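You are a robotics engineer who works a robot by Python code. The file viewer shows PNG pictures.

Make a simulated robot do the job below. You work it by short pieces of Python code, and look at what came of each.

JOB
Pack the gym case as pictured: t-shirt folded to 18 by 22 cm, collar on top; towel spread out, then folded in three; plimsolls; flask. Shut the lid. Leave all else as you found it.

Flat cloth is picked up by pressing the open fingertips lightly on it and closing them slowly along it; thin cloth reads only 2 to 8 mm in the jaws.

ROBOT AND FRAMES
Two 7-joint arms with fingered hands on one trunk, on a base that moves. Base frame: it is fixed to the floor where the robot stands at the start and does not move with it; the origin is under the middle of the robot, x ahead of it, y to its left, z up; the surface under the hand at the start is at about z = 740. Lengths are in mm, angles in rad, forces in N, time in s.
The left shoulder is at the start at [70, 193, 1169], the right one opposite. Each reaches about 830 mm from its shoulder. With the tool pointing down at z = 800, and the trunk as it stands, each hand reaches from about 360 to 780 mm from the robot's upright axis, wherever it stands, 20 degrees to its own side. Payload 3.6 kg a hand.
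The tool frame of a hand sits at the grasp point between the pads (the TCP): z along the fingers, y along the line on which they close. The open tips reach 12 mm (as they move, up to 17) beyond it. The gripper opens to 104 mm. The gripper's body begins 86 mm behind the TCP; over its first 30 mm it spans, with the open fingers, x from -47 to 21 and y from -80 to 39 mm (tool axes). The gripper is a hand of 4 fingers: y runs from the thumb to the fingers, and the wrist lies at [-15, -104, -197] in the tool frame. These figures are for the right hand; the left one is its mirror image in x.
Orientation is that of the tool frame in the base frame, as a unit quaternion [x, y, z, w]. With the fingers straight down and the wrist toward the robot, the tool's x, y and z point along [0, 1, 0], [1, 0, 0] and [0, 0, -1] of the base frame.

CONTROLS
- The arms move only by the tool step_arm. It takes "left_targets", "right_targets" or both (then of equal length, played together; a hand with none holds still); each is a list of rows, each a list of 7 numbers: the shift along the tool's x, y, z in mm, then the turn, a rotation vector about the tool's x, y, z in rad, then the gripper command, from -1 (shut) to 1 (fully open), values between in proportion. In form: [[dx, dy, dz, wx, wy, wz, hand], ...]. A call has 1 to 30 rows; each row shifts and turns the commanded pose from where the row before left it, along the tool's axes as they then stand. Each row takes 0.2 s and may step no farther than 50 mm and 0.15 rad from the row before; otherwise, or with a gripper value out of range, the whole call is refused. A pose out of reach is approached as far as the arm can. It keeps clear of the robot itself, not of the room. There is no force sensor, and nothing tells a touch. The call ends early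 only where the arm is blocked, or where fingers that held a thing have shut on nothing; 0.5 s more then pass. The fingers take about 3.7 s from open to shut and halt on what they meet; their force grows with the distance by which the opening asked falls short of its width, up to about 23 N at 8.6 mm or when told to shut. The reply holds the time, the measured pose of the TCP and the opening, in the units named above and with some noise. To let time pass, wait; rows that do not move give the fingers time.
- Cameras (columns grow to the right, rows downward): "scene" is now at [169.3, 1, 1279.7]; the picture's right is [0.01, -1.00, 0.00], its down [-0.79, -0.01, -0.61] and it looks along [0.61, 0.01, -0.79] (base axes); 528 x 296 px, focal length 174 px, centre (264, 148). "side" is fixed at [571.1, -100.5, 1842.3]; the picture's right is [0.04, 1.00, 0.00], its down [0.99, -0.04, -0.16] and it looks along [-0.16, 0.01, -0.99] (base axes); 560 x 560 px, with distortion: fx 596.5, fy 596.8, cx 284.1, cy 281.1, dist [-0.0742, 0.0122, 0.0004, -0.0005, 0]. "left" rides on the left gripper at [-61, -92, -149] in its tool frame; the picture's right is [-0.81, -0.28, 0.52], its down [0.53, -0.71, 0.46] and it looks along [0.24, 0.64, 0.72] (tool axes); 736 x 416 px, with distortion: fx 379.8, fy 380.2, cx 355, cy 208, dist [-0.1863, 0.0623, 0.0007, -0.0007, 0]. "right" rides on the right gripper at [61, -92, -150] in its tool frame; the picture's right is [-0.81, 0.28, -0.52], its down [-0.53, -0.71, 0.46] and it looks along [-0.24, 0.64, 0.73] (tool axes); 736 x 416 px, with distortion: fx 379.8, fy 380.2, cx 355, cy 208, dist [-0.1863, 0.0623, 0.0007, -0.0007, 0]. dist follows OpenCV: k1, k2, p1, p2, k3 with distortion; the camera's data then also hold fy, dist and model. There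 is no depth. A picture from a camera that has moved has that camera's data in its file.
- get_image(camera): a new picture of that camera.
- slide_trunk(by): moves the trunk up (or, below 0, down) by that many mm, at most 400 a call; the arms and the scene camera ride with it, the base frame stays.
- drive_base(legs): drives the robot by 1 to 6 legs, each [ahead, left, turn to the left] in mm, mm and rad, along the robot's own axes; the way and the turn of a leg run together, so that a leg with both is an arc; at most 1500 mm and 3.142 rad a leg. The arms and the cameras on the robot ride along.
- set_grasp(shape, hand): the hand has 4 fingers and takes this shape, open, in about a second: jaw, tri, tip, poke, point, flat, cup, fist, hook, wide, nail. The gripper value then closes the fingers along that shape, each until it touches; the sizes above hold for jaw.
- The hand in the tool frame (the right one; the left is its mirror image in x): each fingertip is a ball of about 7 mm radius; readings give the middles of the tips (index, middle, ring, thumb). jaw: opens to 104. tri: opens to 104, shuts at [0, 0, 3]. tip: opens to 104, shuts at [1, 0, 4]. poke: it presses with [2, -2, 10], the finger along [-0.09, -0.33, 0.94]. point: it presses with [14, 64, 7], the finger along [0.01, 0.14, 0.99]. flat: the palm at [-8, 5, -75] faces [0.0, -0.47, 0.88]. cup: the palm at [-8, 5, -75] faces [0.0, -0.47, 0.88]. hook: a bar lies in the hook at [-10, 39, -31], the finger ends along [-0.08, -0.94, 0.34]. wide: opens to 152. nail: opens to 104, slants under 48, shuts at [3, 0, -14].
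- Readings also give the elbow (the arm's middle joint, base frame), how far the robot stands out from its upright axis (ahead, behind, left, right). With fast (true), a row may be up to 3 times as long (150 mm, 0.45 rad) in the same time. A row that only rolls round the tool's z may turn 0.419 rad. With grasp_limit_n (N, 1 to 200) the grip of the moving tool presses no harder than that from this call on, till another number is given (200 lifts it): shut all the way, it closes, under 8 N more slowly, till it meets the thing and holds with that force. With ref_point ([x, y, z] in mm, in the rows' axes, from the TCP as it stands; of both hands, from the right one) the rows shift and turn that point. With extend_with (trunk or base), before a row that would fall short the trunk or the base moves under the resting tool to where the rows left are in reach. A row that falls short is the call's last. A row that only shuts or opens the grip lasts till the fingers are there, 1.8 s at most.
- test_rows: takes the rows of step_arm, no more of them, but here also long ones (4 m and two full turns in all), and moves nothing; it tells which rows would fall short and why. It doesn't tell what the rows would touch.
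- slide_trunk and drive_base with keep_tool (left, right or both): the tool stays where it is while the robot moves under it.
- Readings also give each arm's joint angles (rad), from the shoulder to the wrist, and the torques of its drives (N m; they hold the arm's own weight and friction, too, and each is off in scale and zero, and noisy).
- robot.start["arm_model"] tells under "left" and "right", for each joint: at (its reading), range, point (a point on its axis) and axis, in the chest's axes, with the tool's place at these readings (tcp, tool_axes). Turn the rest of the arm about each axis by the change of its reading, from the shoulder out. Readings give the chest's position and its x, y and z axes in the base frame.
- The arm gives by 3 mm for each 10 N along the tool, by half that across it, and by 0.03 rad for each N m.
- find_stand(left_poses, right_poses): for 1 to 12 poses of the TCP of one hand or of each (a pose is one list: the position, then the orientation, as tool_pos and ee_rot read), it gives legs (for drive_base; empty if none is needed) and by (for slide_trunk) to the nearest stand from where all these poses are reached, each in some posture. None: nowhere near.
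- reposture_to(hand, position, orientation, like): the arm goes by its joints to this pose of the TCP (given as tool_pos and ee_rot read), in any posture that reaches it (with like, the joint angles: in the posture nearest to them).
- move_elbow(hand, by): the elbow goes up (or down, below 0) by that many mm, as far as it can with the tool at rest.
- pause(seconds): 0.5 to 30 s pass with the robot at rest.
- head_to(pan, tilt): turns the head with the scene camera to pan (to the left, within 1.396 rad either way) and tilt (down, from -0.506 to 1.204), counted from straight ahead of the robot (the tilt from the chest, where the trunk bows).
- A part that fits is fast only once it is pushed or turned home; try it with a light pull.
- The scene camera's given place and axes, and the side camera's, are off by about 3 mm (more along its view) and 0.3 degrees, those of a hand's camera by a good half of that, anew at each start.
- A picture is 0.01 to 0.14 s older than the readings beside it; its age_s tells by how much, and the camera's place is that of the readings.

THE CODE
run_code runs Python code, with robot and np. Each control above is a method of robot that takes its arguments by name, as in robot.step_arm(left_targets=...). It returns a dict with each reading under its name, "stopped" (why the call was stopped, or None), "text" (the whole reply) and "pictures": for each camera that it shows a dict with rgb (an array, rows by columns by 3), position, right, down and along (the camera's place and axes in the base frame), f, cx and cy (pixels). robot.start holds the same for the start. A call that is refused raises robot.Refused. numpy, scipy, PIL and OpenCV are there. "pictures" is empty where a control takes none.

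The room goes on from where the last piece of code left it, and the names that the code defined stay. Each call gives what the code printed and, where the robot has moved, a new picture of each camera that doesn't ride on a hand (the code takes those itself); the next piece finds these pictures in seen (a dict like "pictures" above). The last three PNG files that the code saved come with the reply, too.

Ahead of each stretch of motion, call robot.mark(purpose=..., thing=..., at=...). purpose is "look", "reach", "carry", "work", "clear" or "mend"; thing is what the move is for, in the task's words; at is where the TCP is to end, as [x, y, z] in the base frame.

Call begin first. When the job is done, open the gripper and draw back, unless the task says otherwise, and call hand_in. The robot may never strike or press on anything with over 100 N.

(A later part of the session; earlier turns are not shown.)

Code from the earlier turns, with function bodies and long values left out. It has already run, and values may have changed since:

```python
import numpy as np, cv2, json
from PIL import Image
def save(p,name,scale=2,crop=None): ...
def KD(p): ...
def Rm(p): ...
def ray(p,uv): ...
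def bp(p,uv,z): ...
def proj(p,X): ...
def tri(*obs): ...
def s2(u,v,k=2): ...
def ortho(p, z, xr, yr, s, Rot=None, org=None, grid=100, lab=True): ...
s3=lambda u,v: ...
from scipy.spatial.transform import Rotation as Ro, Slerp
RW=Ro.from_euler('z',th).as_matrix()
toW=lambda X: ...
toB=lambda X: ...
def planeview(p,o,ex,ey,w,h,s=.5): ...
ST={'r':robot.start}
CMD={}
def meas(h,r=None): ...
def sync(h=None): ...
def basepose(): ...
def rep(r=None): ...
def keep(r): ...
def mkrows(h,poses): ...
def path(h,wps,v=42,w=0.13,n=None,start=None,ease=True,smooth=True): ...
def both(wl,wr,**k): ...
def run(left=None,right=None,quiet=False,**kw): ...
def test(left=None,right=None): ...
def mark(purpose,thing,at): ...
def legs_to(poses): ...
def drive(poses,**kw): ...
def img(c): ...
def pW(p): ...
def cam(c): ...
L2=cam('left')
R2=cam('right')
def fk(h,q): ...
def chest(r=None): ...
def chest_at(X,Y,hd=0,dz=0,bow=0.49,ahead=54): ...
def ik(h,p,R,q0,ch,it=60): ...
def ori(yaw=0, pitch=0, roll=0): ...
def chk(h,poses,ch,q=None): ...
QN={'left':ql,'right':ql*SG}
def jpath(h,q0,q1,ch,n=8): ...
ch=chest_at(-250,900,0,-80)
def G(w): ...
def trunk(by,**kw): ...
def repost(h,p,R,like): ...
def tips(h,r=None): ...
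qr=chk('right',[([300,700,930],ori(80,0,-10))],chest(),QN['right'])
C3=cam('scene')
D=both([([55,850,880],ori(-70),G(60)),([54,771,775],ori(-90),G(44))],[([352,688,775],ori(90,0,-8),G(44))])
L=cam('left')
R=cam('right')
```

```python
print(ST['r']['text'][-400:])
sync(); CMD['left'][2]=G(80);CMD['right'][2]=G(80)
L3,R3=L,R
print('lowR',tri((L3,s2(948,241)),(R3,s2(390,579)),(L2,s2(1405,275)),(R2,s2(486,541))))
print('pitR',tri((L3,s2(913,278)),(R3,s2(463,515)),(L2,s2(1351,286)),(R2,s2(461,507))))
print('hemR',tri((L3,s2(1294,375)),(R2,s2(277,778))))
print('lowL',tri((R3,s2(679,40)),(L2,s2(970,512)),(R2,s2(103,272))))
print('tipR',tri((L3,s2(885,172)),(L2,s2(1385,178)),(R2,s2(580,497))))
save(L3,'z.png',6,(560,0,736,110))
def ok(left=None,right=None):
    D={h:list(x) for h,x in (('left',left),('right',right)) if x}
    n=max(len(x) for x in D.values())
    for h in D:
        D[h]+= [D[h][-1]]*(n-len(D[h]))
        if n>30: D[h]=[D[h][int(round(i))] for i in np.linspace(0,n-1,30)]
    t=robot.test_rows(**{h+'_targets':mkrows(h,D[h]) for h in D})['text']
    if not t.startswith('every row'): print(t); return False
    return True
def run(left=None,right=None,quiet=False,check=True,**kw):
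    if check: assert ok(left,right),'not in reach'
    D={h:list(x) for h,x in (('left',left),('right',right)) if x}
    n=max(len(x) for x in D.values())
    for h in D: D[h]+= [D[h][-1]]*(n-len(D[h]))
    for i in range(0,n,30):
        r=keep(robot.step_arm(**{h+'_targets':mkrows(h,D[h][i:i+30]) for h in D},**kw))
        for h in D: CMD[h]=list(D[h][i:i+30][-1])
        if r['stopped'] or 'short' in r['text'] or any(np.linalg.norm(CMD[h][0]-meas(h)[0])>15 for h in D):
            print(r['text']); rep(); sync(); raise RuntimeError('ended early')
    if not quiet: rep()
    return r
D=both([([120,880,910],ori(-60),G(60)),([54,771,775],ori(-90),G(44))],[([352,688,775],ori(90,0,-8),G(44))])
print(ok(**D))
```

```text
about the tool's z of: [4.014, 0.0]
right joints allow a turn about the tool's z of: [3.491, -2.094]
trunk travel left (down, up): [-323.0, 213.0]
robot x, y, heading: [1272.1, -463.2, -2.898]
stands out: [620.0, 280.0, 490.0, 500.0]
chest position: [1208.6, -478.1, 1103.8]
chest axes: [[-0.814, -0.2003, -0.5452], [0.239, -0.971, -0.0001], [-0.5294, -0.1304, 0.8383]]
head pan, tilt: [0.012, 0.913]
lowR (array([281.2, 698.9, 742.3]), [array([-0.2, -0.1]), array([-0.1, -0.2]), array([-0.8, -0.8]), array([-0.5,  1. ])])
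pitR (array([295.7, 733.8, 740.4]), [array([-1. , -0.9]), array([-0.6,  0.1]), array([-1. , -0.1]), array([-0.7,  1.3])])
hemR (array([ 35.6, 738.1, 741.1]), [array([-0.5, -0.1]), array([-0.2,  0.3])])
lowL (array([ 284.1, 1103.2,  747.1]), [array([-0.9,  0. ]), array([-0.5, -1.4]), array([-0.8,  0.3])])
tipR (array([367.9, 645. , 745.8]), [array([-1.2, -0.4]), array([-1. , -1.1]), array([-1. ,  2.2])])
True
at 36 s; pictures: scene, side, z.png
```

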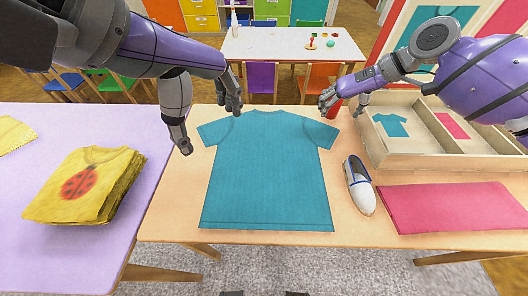

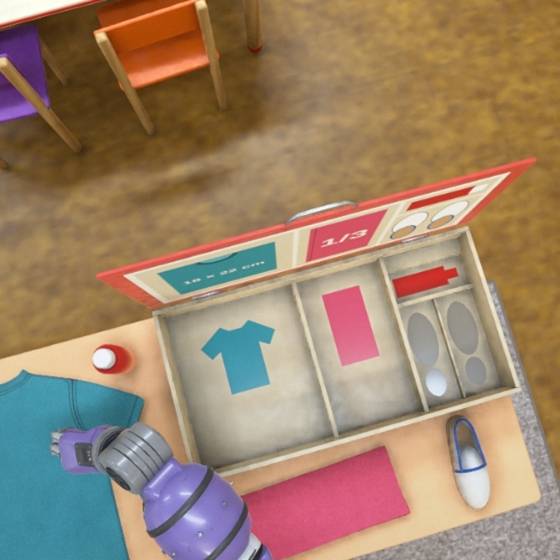

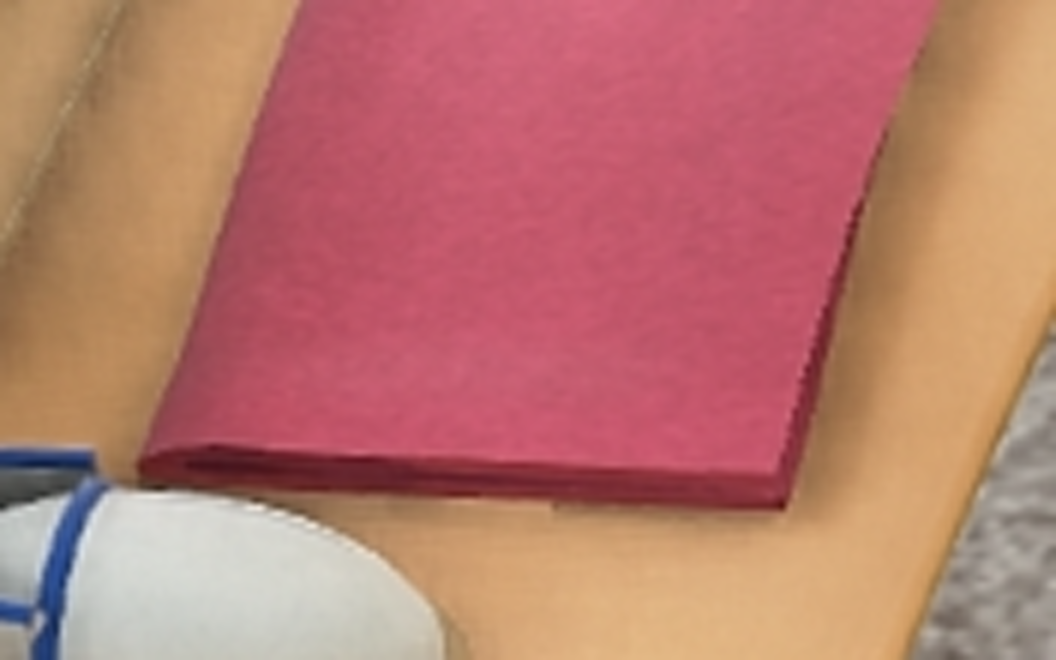

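```python
D=both([([120,880,910],ori(-60),G(60)),([54,771,765],ori(-90),G(44))],[([352,688,765],ori(90,0,-8),G(44))])
run(**D)
for h in ('left','right'): print(ST['r'][h+'_fingertips'],'\n',tips(h),ST['r'][h+'_joint angles'],ST['r'][h+'_joint torques'])
L=cam('left');R=cam('right');save(L,'l.png',1.5);save(R,'r.png',1.5)
```

```text
t 39.0 stopped: None
left [ 53.3 769.8 766. ] cmd-meas [ 0.7  1.2 -1. ] rot err 0.011 w 44.6 elbow [  99.5 1163.9  948. ]
right [351.9 687.1 764.7] cmd-meas [0.1 0.9 0.3] rot err 0.009 w 44.6 elbow [ 56.  524.4 977. ]
[[-5.8, 29.2, 4.5], [11.3, 29.1, 4.2], [26.8, 30.2, 0.2], [0.8, -30.3, 3.1]] 
 [[ 47.5 740.6 761.8]
 [ 64.6 740.7 762. ]
 [ 80.1 739.7 765.9]
 [ 54.  800.1 762.6]] [1.663, 0.304, -1.58, 2.098, 0.955, -1.026, 0.23] [11.24, 1.89, 7.63, 2.06, -0.33, 0.48, 0.05]
[[5.2, 28.9, 5.0], [-11.3, 28.1, 4.2], [-26.9, 29.1, 0.4], [-0.4, -30.0, 2.9]] 
 [[347.7 716.1 759.1]
 [363.9 715.1 762.2]
 [378.9 716.  768.1]
 [352.5 657.1 761.8]] [1.614, 0.723, -1.007, 1.121, 1.74, -1.278, -1.41] [15.64, 4.91, 5.03, 2.43, 0.61, 0.3, 0.09]
at 39 s; pictures: scene, side, l.png, r.png
```

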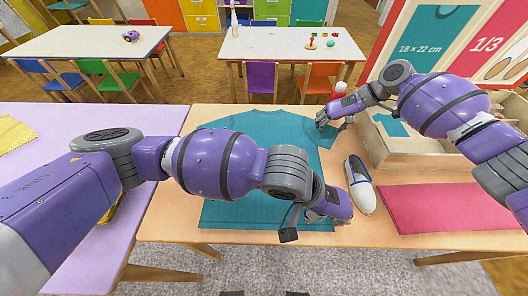

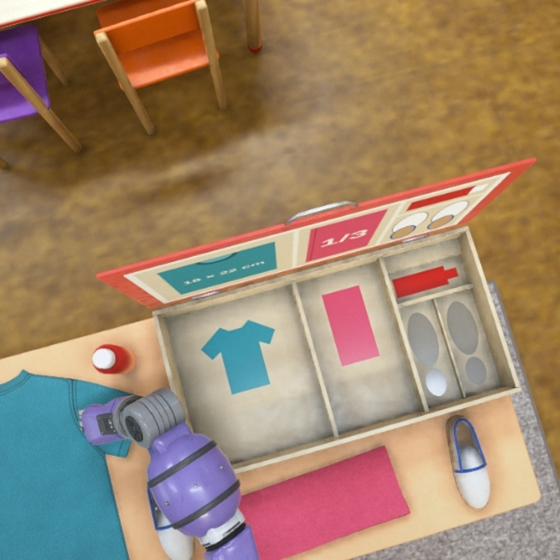

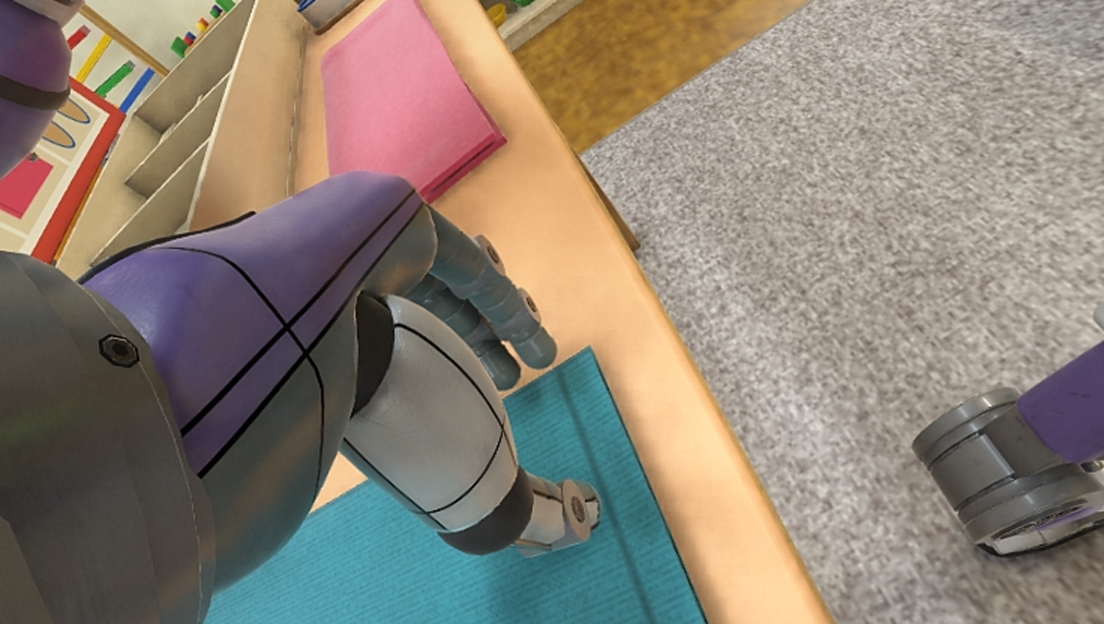

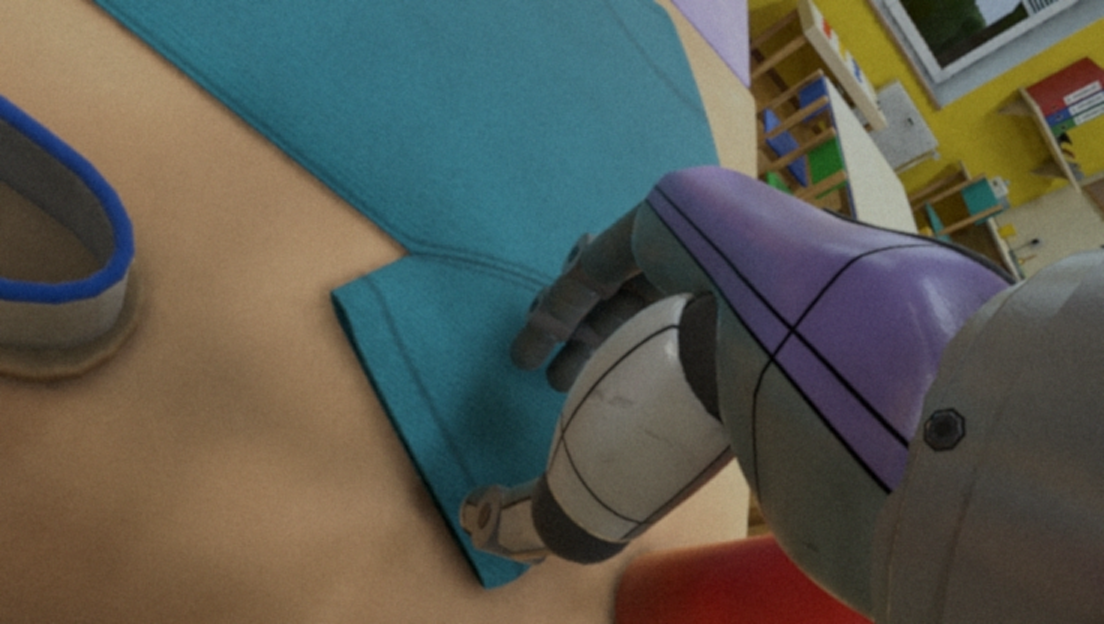

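```python
print('hem corner',bp(L,s2(590,346,1.5),742),'cuff',bp(R,s2(332,291,1.5),742),bp(R,s2(486,588,1.5),742))
def st():
    for h in ('left','right'): print(h,'tips',ST['r'][h+'_fingertips'],'\n  W',tips(h).round(1).tolist(),'tau',ST['r'][h+'_joint torques'])
D=both([([54,774,751.5],ori(-90,0.7))],[([352,691,752],ori(90,2,-8))],v=6)
run(**D); st()
```

```text
hem corner [ 33.9 736.6 742. ] cuff [280.6 699.4 742. ] [370.5 640.2 742. ]
t 40.2 stopped: None
left [ 53.5 772.8 753.5] cmd-meas [ 0.5  1.2 -2. ] rot err 0.007 w 44.3 elbow [  94.6 1169.2  941. ]
right [351.8 690.  753.8] cmd-meas [ 0.2  1.  -1.8] rot err 0.011 w 45.4 elbow [ 53.5 527.1 970. ]
left tips [[-5.8, 29.2, 4.5], [11.3, 29.1, 4.2], [26.8, 30.2, 0.2], [0.8, -30.3, 3.1]] 
  W [[47.7, 743.5, 749.5], [64.8, 743.6, 749.8], [80.3, 742.6, 753.7], [54.2, 803.0, 749.9]] tau [10.63, 1.9, 6.02, 1.49, -0.38, 0.4, 0.05]
right tips [[5.2, 28.9, 5.0], [-11.3, 28.1, 4.2], [-26.9, 29.1, 0.4], [0.4, -31.3, 3.3]] 
  W [[347.6, 719.1, 749.0], [363.8, 718.1, 752.1], [378.7, 718.8, 758.1], [351.6, 658.9, 749.5]] tau [13.46, 3.85, 3.54, 2.18, 0.33, 0.3, 0.02]
at 40 s; pictures: scene, side
```

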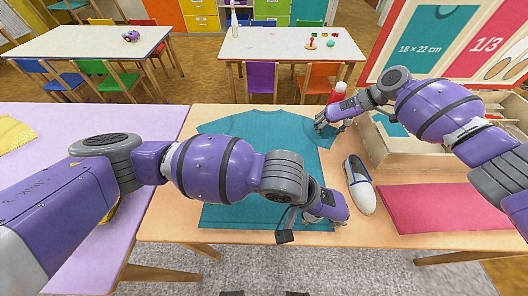

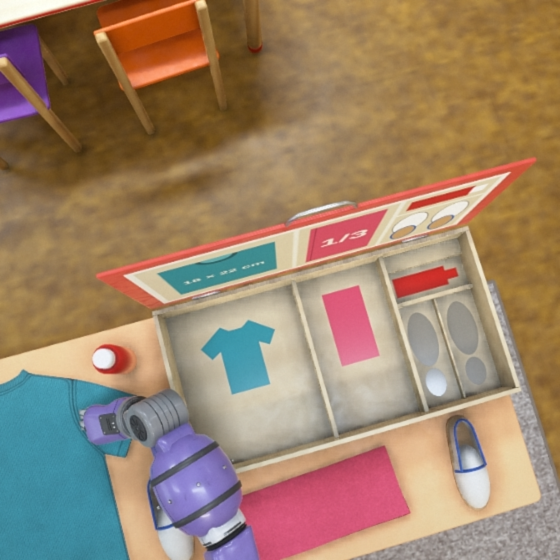

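```python
def pinch(h,side,n=11,wend=4,dz=0):
    # side=+1: the fingers stay put, -1: the thumb stays put, 0: symmetric
    p,R,g=CMD[h]; w0=(g+1)*52; yd=R[:,1].copy(); yd[2]=0; yd/=np.linalg.norm(yd); out=[]
    for i in range(1,n+1):
        w=w0*(1-i/n); out.append((p+side*yd*(w0-max(w,wend))/2+[0,0,dz*i/n],R,G(w)))
    return out+[out[-1]]*2
mark('work','t-shirt: pinch and fold the right side in',[352,935,765])
run(left=pinch('left',-1),right=pinch('right',1)); st()
L=cam('left');R=cam('right');save(L,'l.png',2);save(R,'r.png',2)
```

```text
t 43.6 stopped: None
left [ 54.1 792.6 753.7] cmd-meas [-0.1  1.4 -2.2] rot err 0.009 w 4.3 elbow [  89.3 1190.   944. ]
right [352.1 710.  752.2] cmd-meas [-0.1  1.  -0.2] rot err 0.009 w 3.2 elbow [ 57.8 532.2 971. ]
left tips [[-7.5, 10.9, 4.1], [12.4, 7.7, 2.7], [27.3, 5.5, 0.9], [-2.3, -4.1, 0.8]] 
  W [[46.6, 781.6, 749.8], [66.5, 784.8, 751.1], [81.4, 787.1, 752.8], [51.8, 796.6, 752.8]] tau [10.28, 2.53, 5.4, 1.32, -0.09, 0.07, 0.06]
right tips [[1.7, 9.1, 3.9], [-12.0, 6.2, 1.9], [-27.5, 2.9, -0.6], [-1.6, -2.4, -0.5]] 
  W [[351.0, 719.3, 748.4], [364.3, 716.1, 752.2], [379.2, 712.6, 756.8], [353.6, 707.6, 752.8]] tau [14.33, 4.62, 4.9, 2.72, 0.27, 0.48, -0.03]
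at 44 s; pictures: scene, side, l.png, r.png
```

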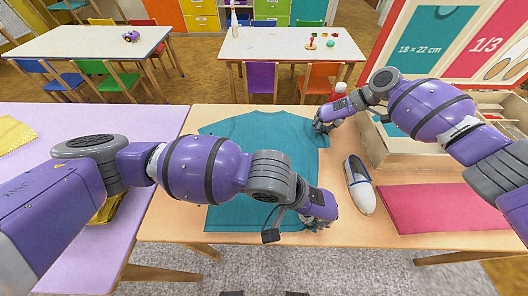

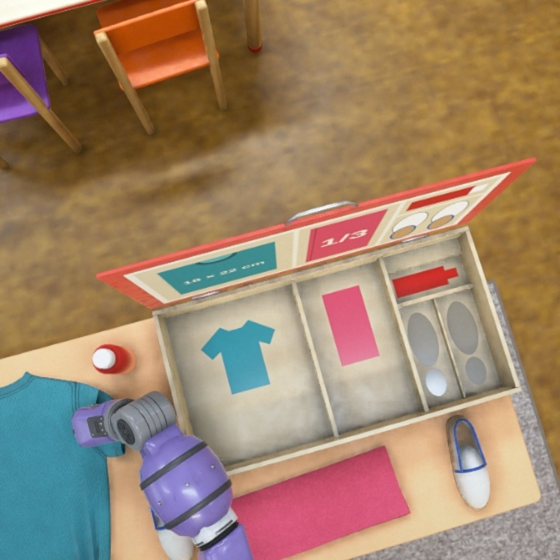

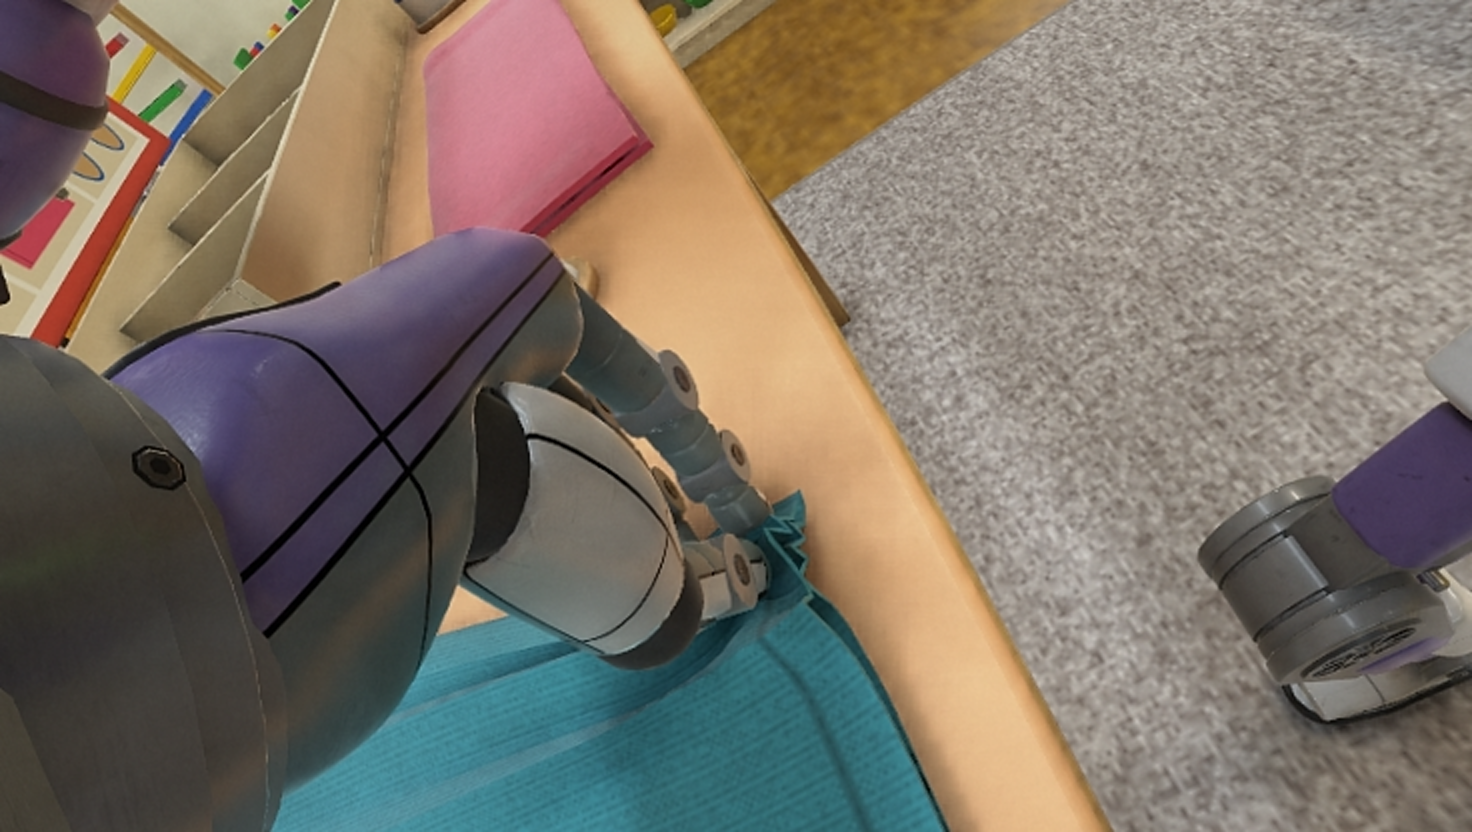

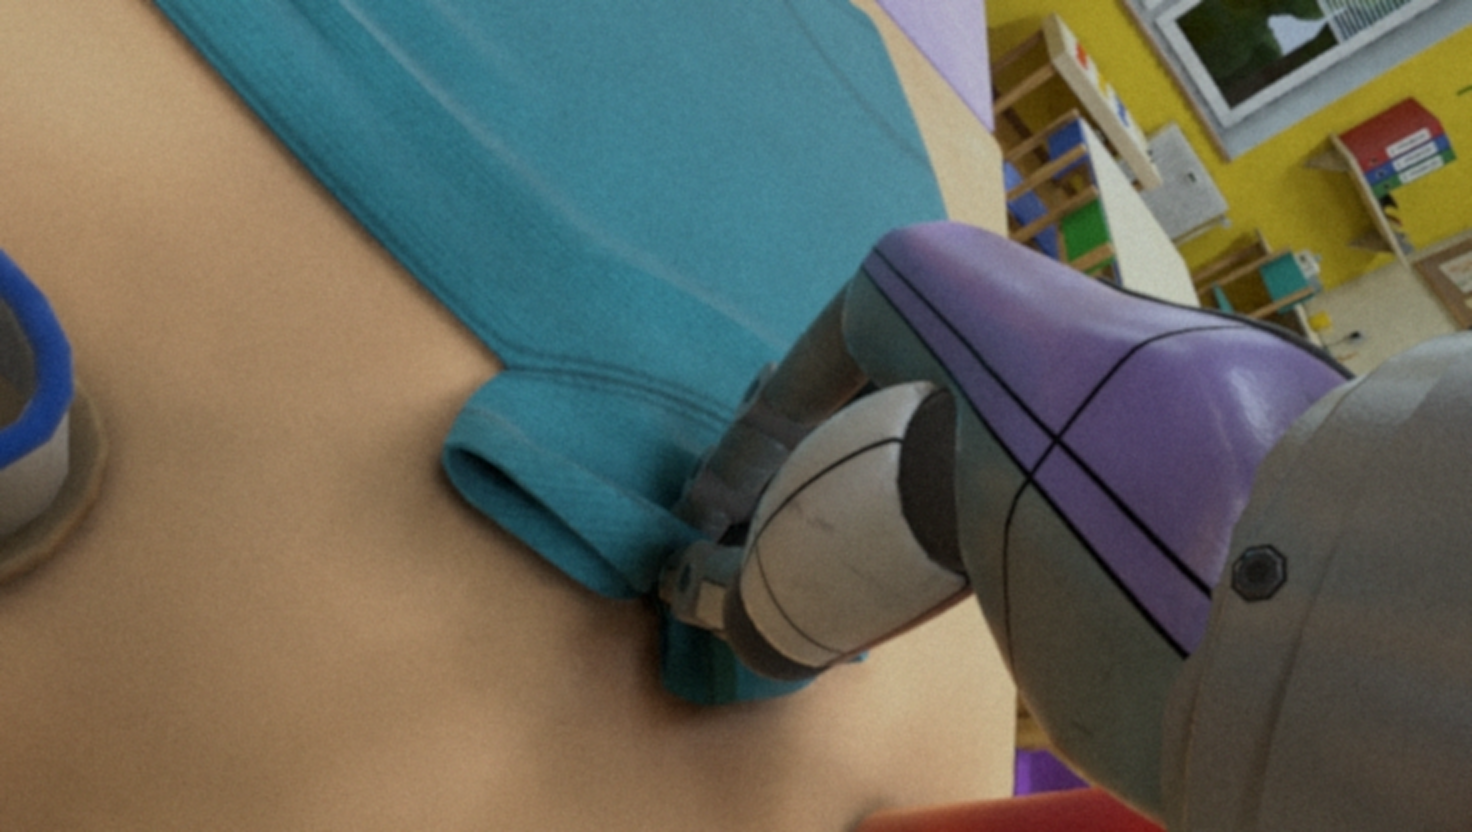

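```python
def views(*ps,z=743,xr=(-20,540),yr=(560,1240),s=1,name='tab.png',grid=50):
    Image.fromarray(np.hstack([ortho(p,z,xr,yr,s,grid=grid) for p in ps])).save(name)
C=cam('scene');S=cam('side')
views(C3,C,S)
```

```text
at 45 s; pictures: none, as the robot has not moved
```

View /workdir/runs/start0/tab.png

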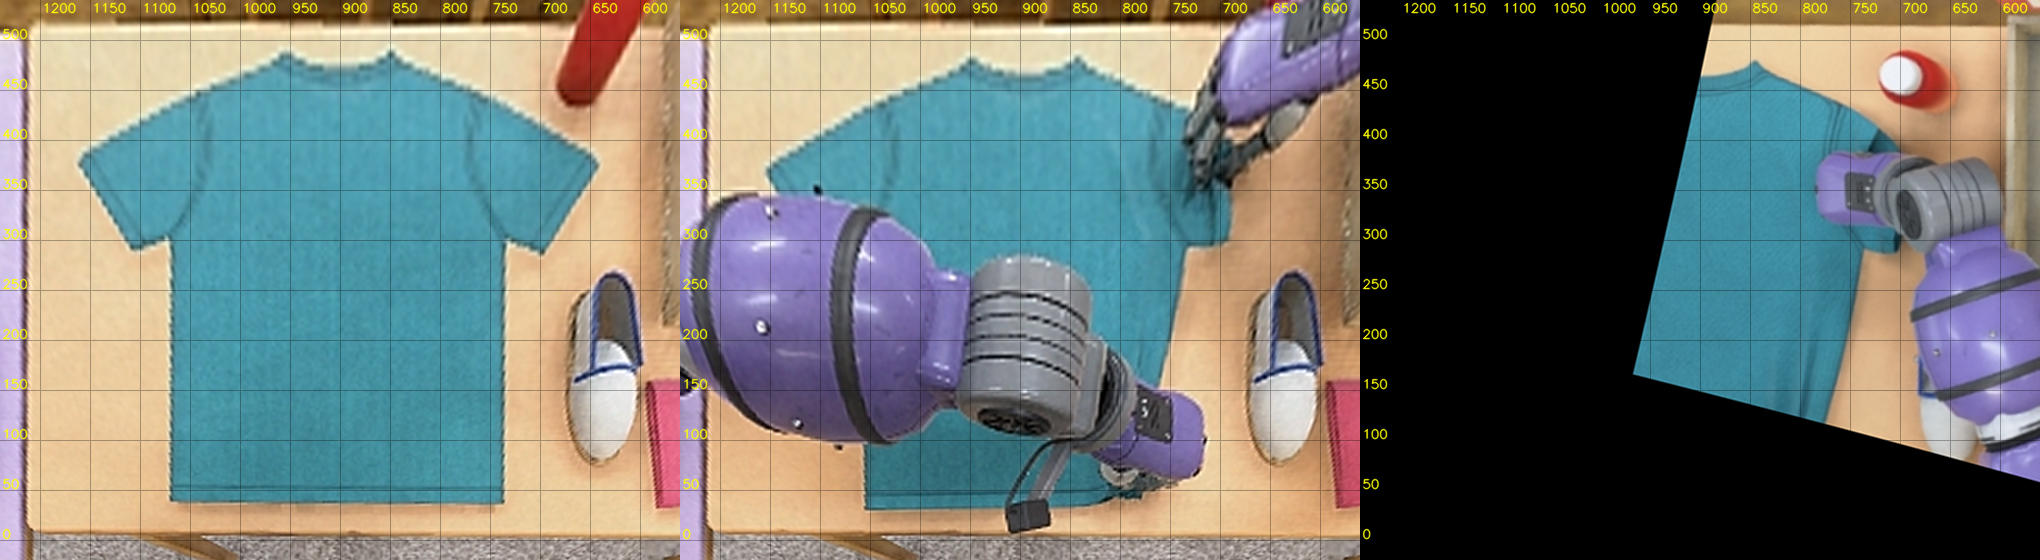

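```python
def unpinch(h,side,w1,n=10,w0=4):
    p,R,g=CMD[h]; yd=R[:,1].copy(); yd[2]=0; yd/=np.linalg.norm(yd); out=[]
    for i in range(1,n+1):
        w=w0+(w1-w0)*i/n; out.append((p-side*yd*(w-w0)/2,R,G(w)))
    return out
mark('mend','t-shirt: smaller bite at the hem corner',[54,755,752])
run(left=unpinch('left',-1,56)); st()
L=cam('left');save(L,'l.png',2)
```

```text
t 47.1 stopped: None
left [ 53.5 767.6 753.7] cmd-meas [ 0.5  0.4 -2.2] rot err 0.006 w 60.1 elbow [  94.1 1163.2  939. ]
right [352.6 710.1 752.8] cmd-meas [-0.6  0.9 -0.8] rot err 0.010 w 2.2 elbow [ 57.8 532.2 971. ]
left tips [[-5.8, 35.6, 4.4], [10.8, 35.4, 4.0], [26.7, 36.0, 0.1], [0.1, -41.3, 3.3]] 
  W [[47.7, 731.9, 749.9], [64.3, 732.2, 750.3], [80.2, 731.7, 754.2], [53.5, 808.9, 749.7]] tau [11.28, 2.17, 6.8, 1.97, -0.25, 0.36, 0.06]
right tips [[4.6, 9.4, 4.0], [-11.1, 6.0, 3.2], [-26.8, 2.8, 0.0], [-0.8, -2.7, 1.2]] 
  W [[348.7, 719.7, 748.5], [364.1, 716.1, 751.4], [379.2, 712.6, 756.8], [353.6, 707.4, 751.6]] tau [14.12, 4.24, 4.24, 1.96, 0.24, 0.02, -0.05]
at 47 s; pictures: scene, side, l.png
```

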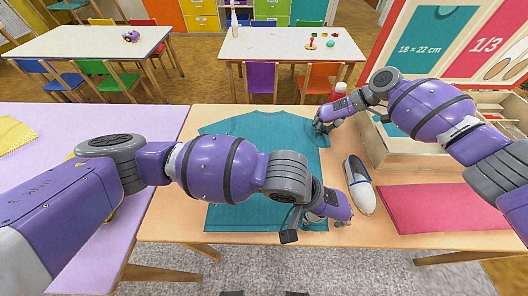

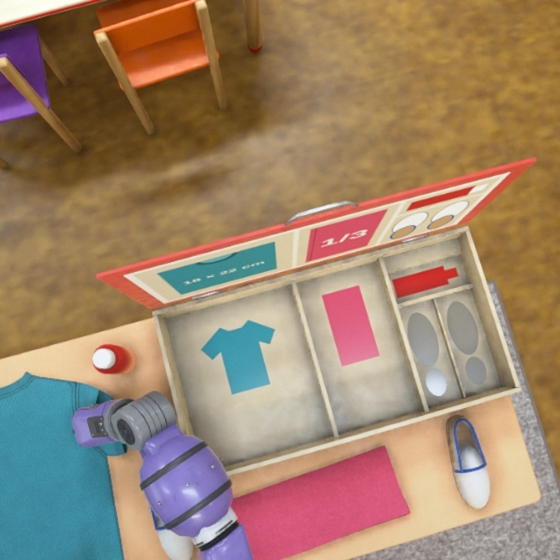

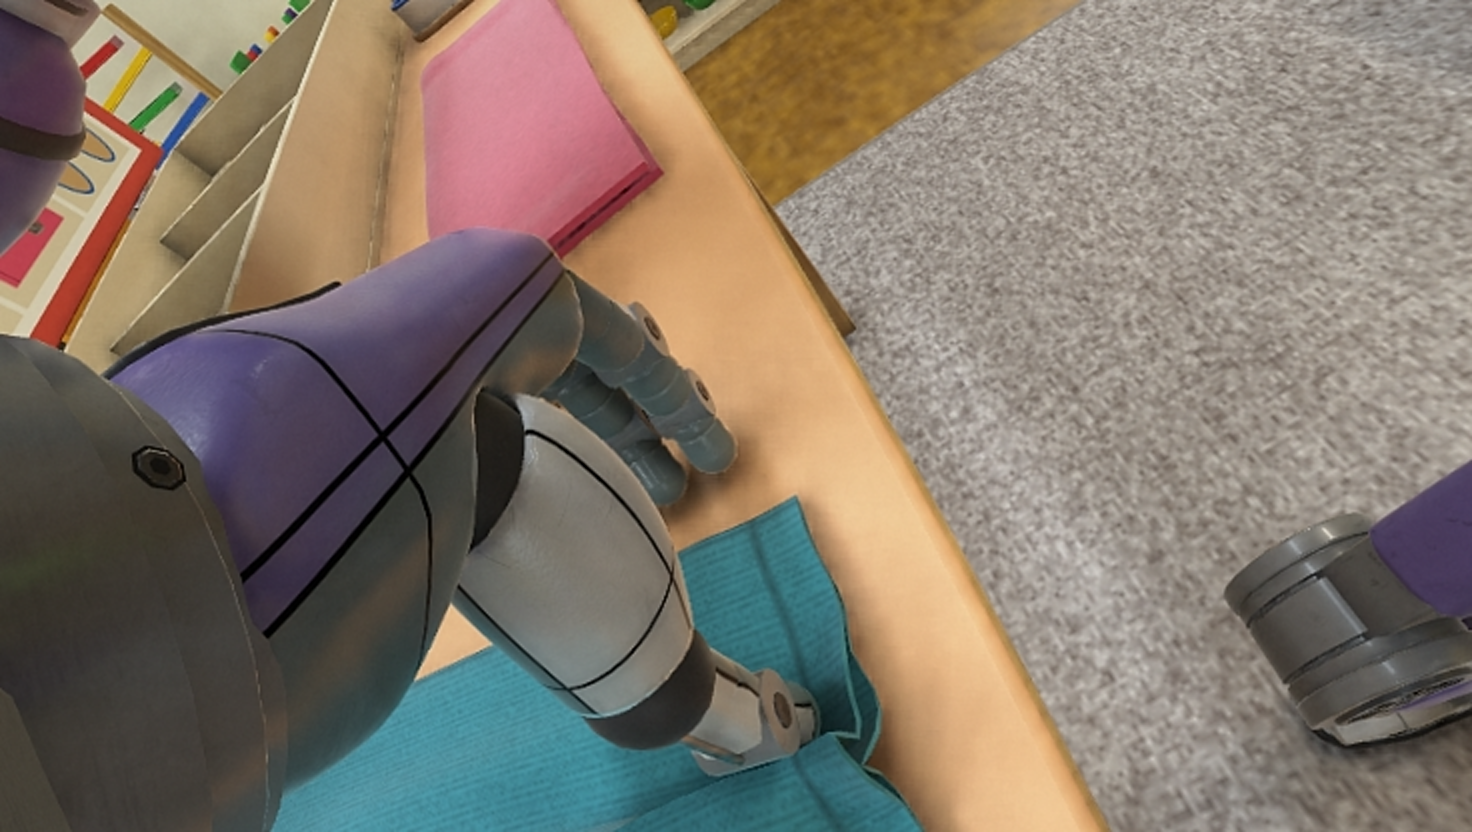

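```python
c=bp(L,s2(797,496),745);print(c,bp(L,s2(682,552),745))
run(left=path('left',[([54,768,764],None,G(50)),([53,768,762],None,G(22))],n=7)); st()
L=cam('left');save(L,'l.png',2)
Image.fromarray(ortho(L,745,(-10,160),(700,900),.25,grid=20)).save('z.png')
```

```text
[ 31.8 756.2 745. ] [ 67.  752.6 745. ]
t 50.0 stopped: None
left [ 53.2 767.3 763.5] cmd-meas [-0.2  0.7 -1.5] rot err 0.008 w 25.6 elbow [  96.3 1163.7  943. ]
right [352.7 710.  752.8] cmd-meas [-0.7  1.  -0.8] rot err 0.010 w 2.2 elbow [ 57.8 532.2 971. ]
left tips [[-5.8, 19.2, 4.1], [11.4, 18.8, 3.7], [27.7, 19.3, 0.9], [0.2, -20.5, 3.1]] 
  W [[47.4, 748.0, 759.8], [64.6, 748.4, 760.1], [80.9, 748.0, 762.9], [53.4, 787.7, 760.0]] tau [11.03, 2.07, 7.28, 2.35, -0.32, 0.52, 0.01]
right tips [[4.6, 9.4, 4.0], [-11.1, 6.0, 3.2], [-26.8, 2.8, 0.0], [-0.8, -2.7, 1.2]] 
  W [[348.8, 719.6, 748.5], [364.2, 715.9, 751.4], [379.2, 712.4, 756.8], [353.6, 707.3, 751.6]] tau [13.67, 3.55, 4.08, 1.62, 0.27, -0.01, 0.02]
at 50 s; pictures: scene, side, l.png, z.png
```

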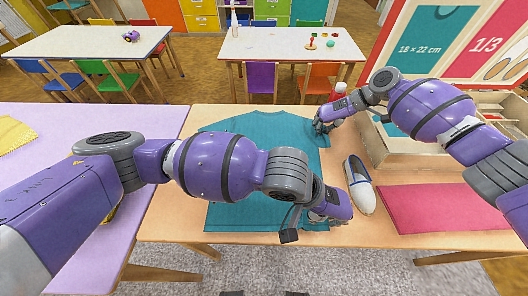

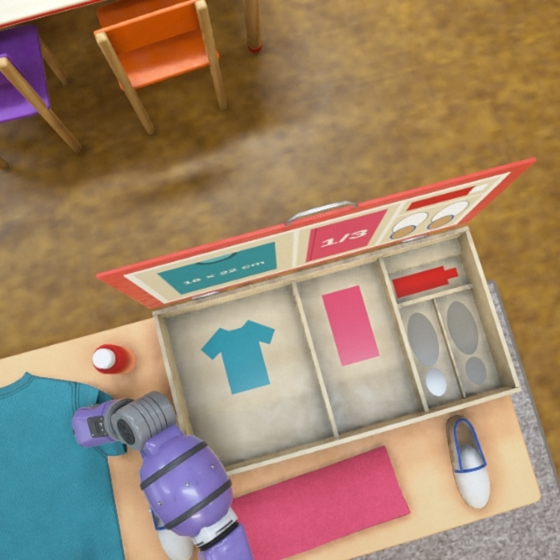

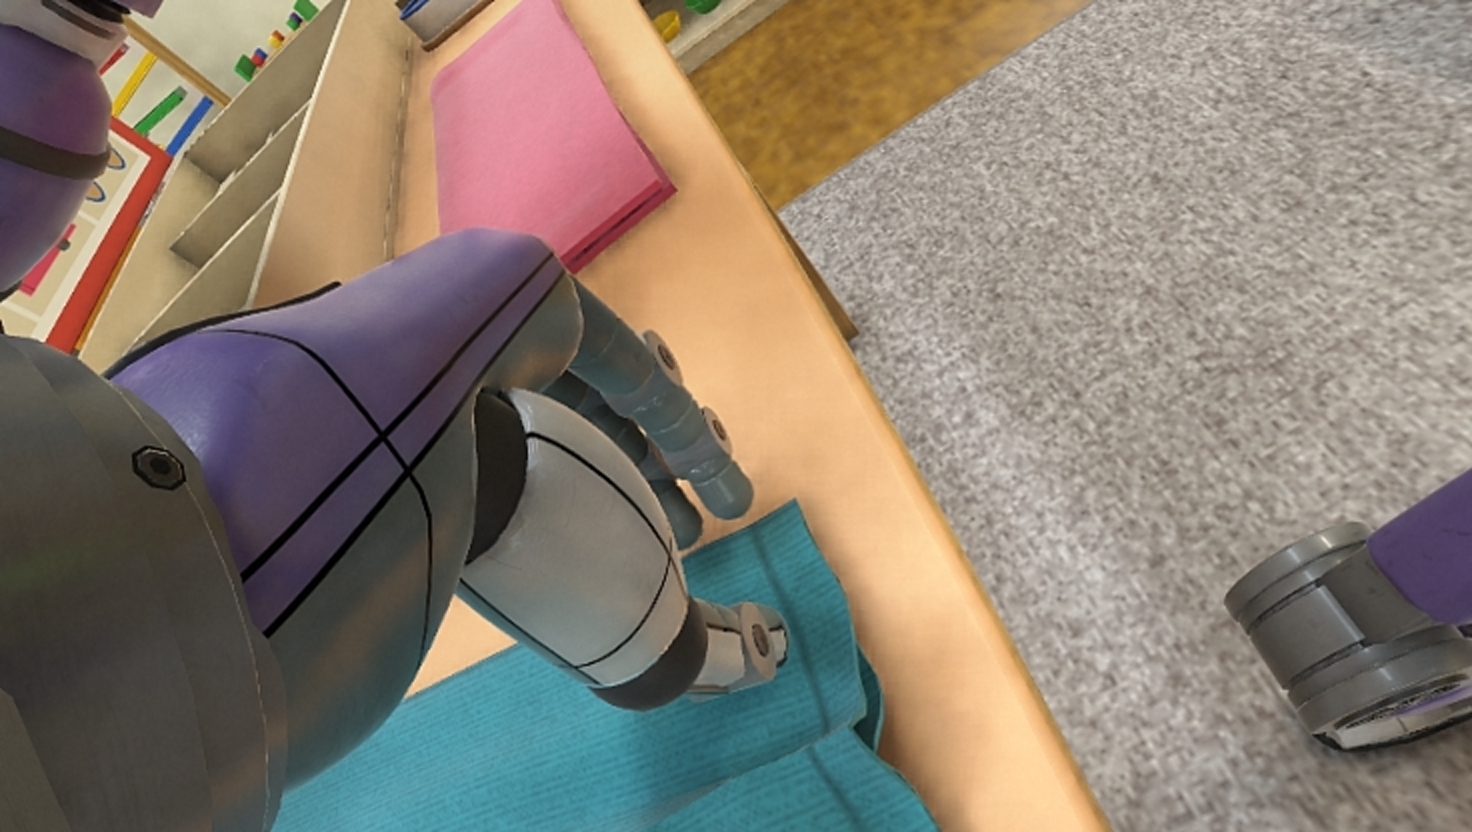

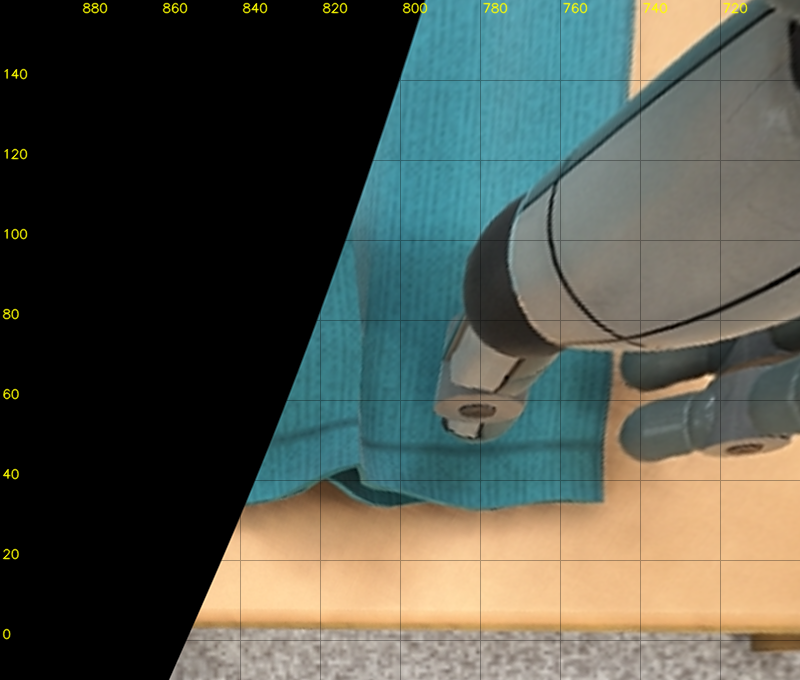

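```python
mark('work','t-shirt: pinch and fold the right side in',[54,865,770])
run(left=path('left',[([52,771,751.5],None,G(22))],n=3),quiet=True); st()
run(left=pinch('left',1,n=6)); st()
L=cam('left');save(L,'l.png',2)
```

```text
left tips [[-5.8, 18.4, 3.5], [11.8, 18.1, 4.1], [27.7, 19.3, 0.9], [0.4, -17.8, 3.8]] 
  W [[46.6, 751.3, 750.7], [64.1, 751.6, 750.0], [80.1, 750.5, 753.2], [52.7, 787.5, 749.6]] tau [10.41, 0.72, 6.44, 1.34, -0.4, 0.23, 0.0]
right tips [[4.6, 9.4, 4.0], [-11.1, 6.0, 3.2], [-26.8, 2.8, 0.0], [-0.8, -2.7, 1.2]] 
  W [[348.7, 719.6, 748.5], [364.1, 716.0, 751.4], [379.1, 712.5, 756.8], [353.5, 707.3, 751.6]] tau [14.09, 3.35, 4.1, 1.42, 0.31, 0.11, -0.06]
t 53.4 stopped: None
left [ 51.6 761.1 753.7] cmd-meas [ 0.4  0.9 -2.2] rot err 0.008 w 2.5 elbow [  97.  1157.3  940. ]
right [352.6 710.  752.8] cmd-meas [-0.6  1.  -0.8] rot err 0.010 w 2.2 elbow [ 57.8 532.2 970. ]
left tips [[-5.2, 9.1, 4.1], [11.0, 5.9, 2.1], [27.5, 4.0, 1.4], [1.4, -1.2, -0.7]] 
  W [[46.4, 751.9, 749.8], [62.6, 755.2, 751.7], [79.1, 757.1, 752.3], [53.0, 762.3, 754.4]] tau [10.41, 2.23, 6.41, 1.91, -0.27, 0.29, 0.0]
right tips [[4.6, 9.4, 4.0], [-11.1, 6.0, 3.2], [-26.8, 2.8, 0.0], [-0.8, -2.7, 1.2]] 
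  W [[348.7, 719.6, 748.5], [364.1, 716.0, 751.4], [379.1, 712.5, 756.8], [353.5, 707.3, 751.6]] tau [14.23, 3.88, 4.44, 1.82, 0.29, 0.0, 0.0]
at 54 s; pictures: scene, side, l.png
```

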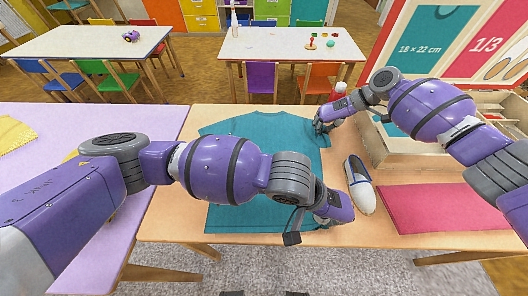

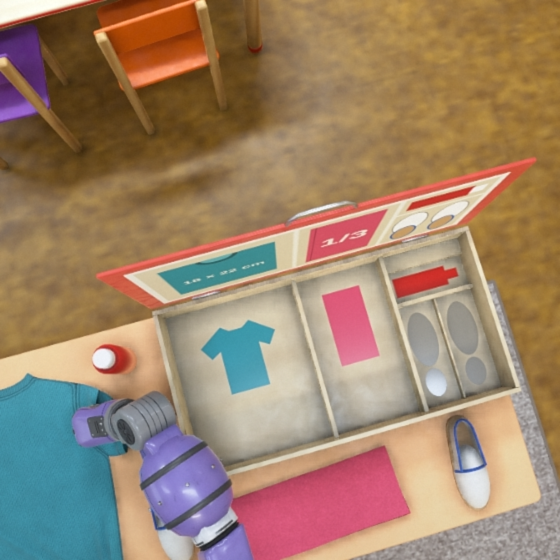

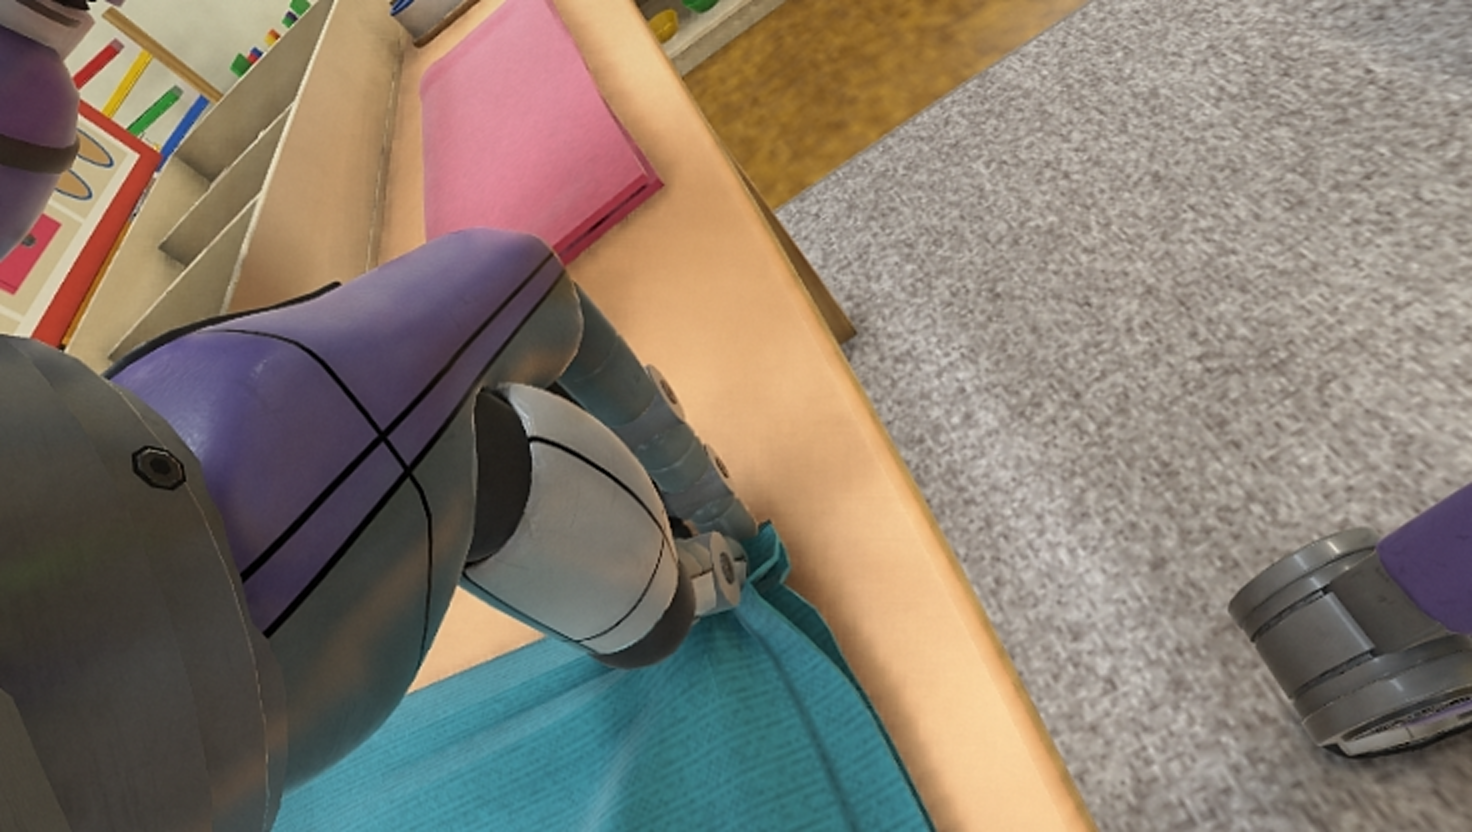

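```python
C=cam('scene');S=cam('side');R=cam('right')
views(C,S,xr=(-20,540),yr=(600,1200),s=.65)
Image.fromarray(ortho(R,743,(0,540),(600,1200),.65,grid=50)).save('z.png')
```

```text
at 55 s; pictures: tab.png, z.png
```

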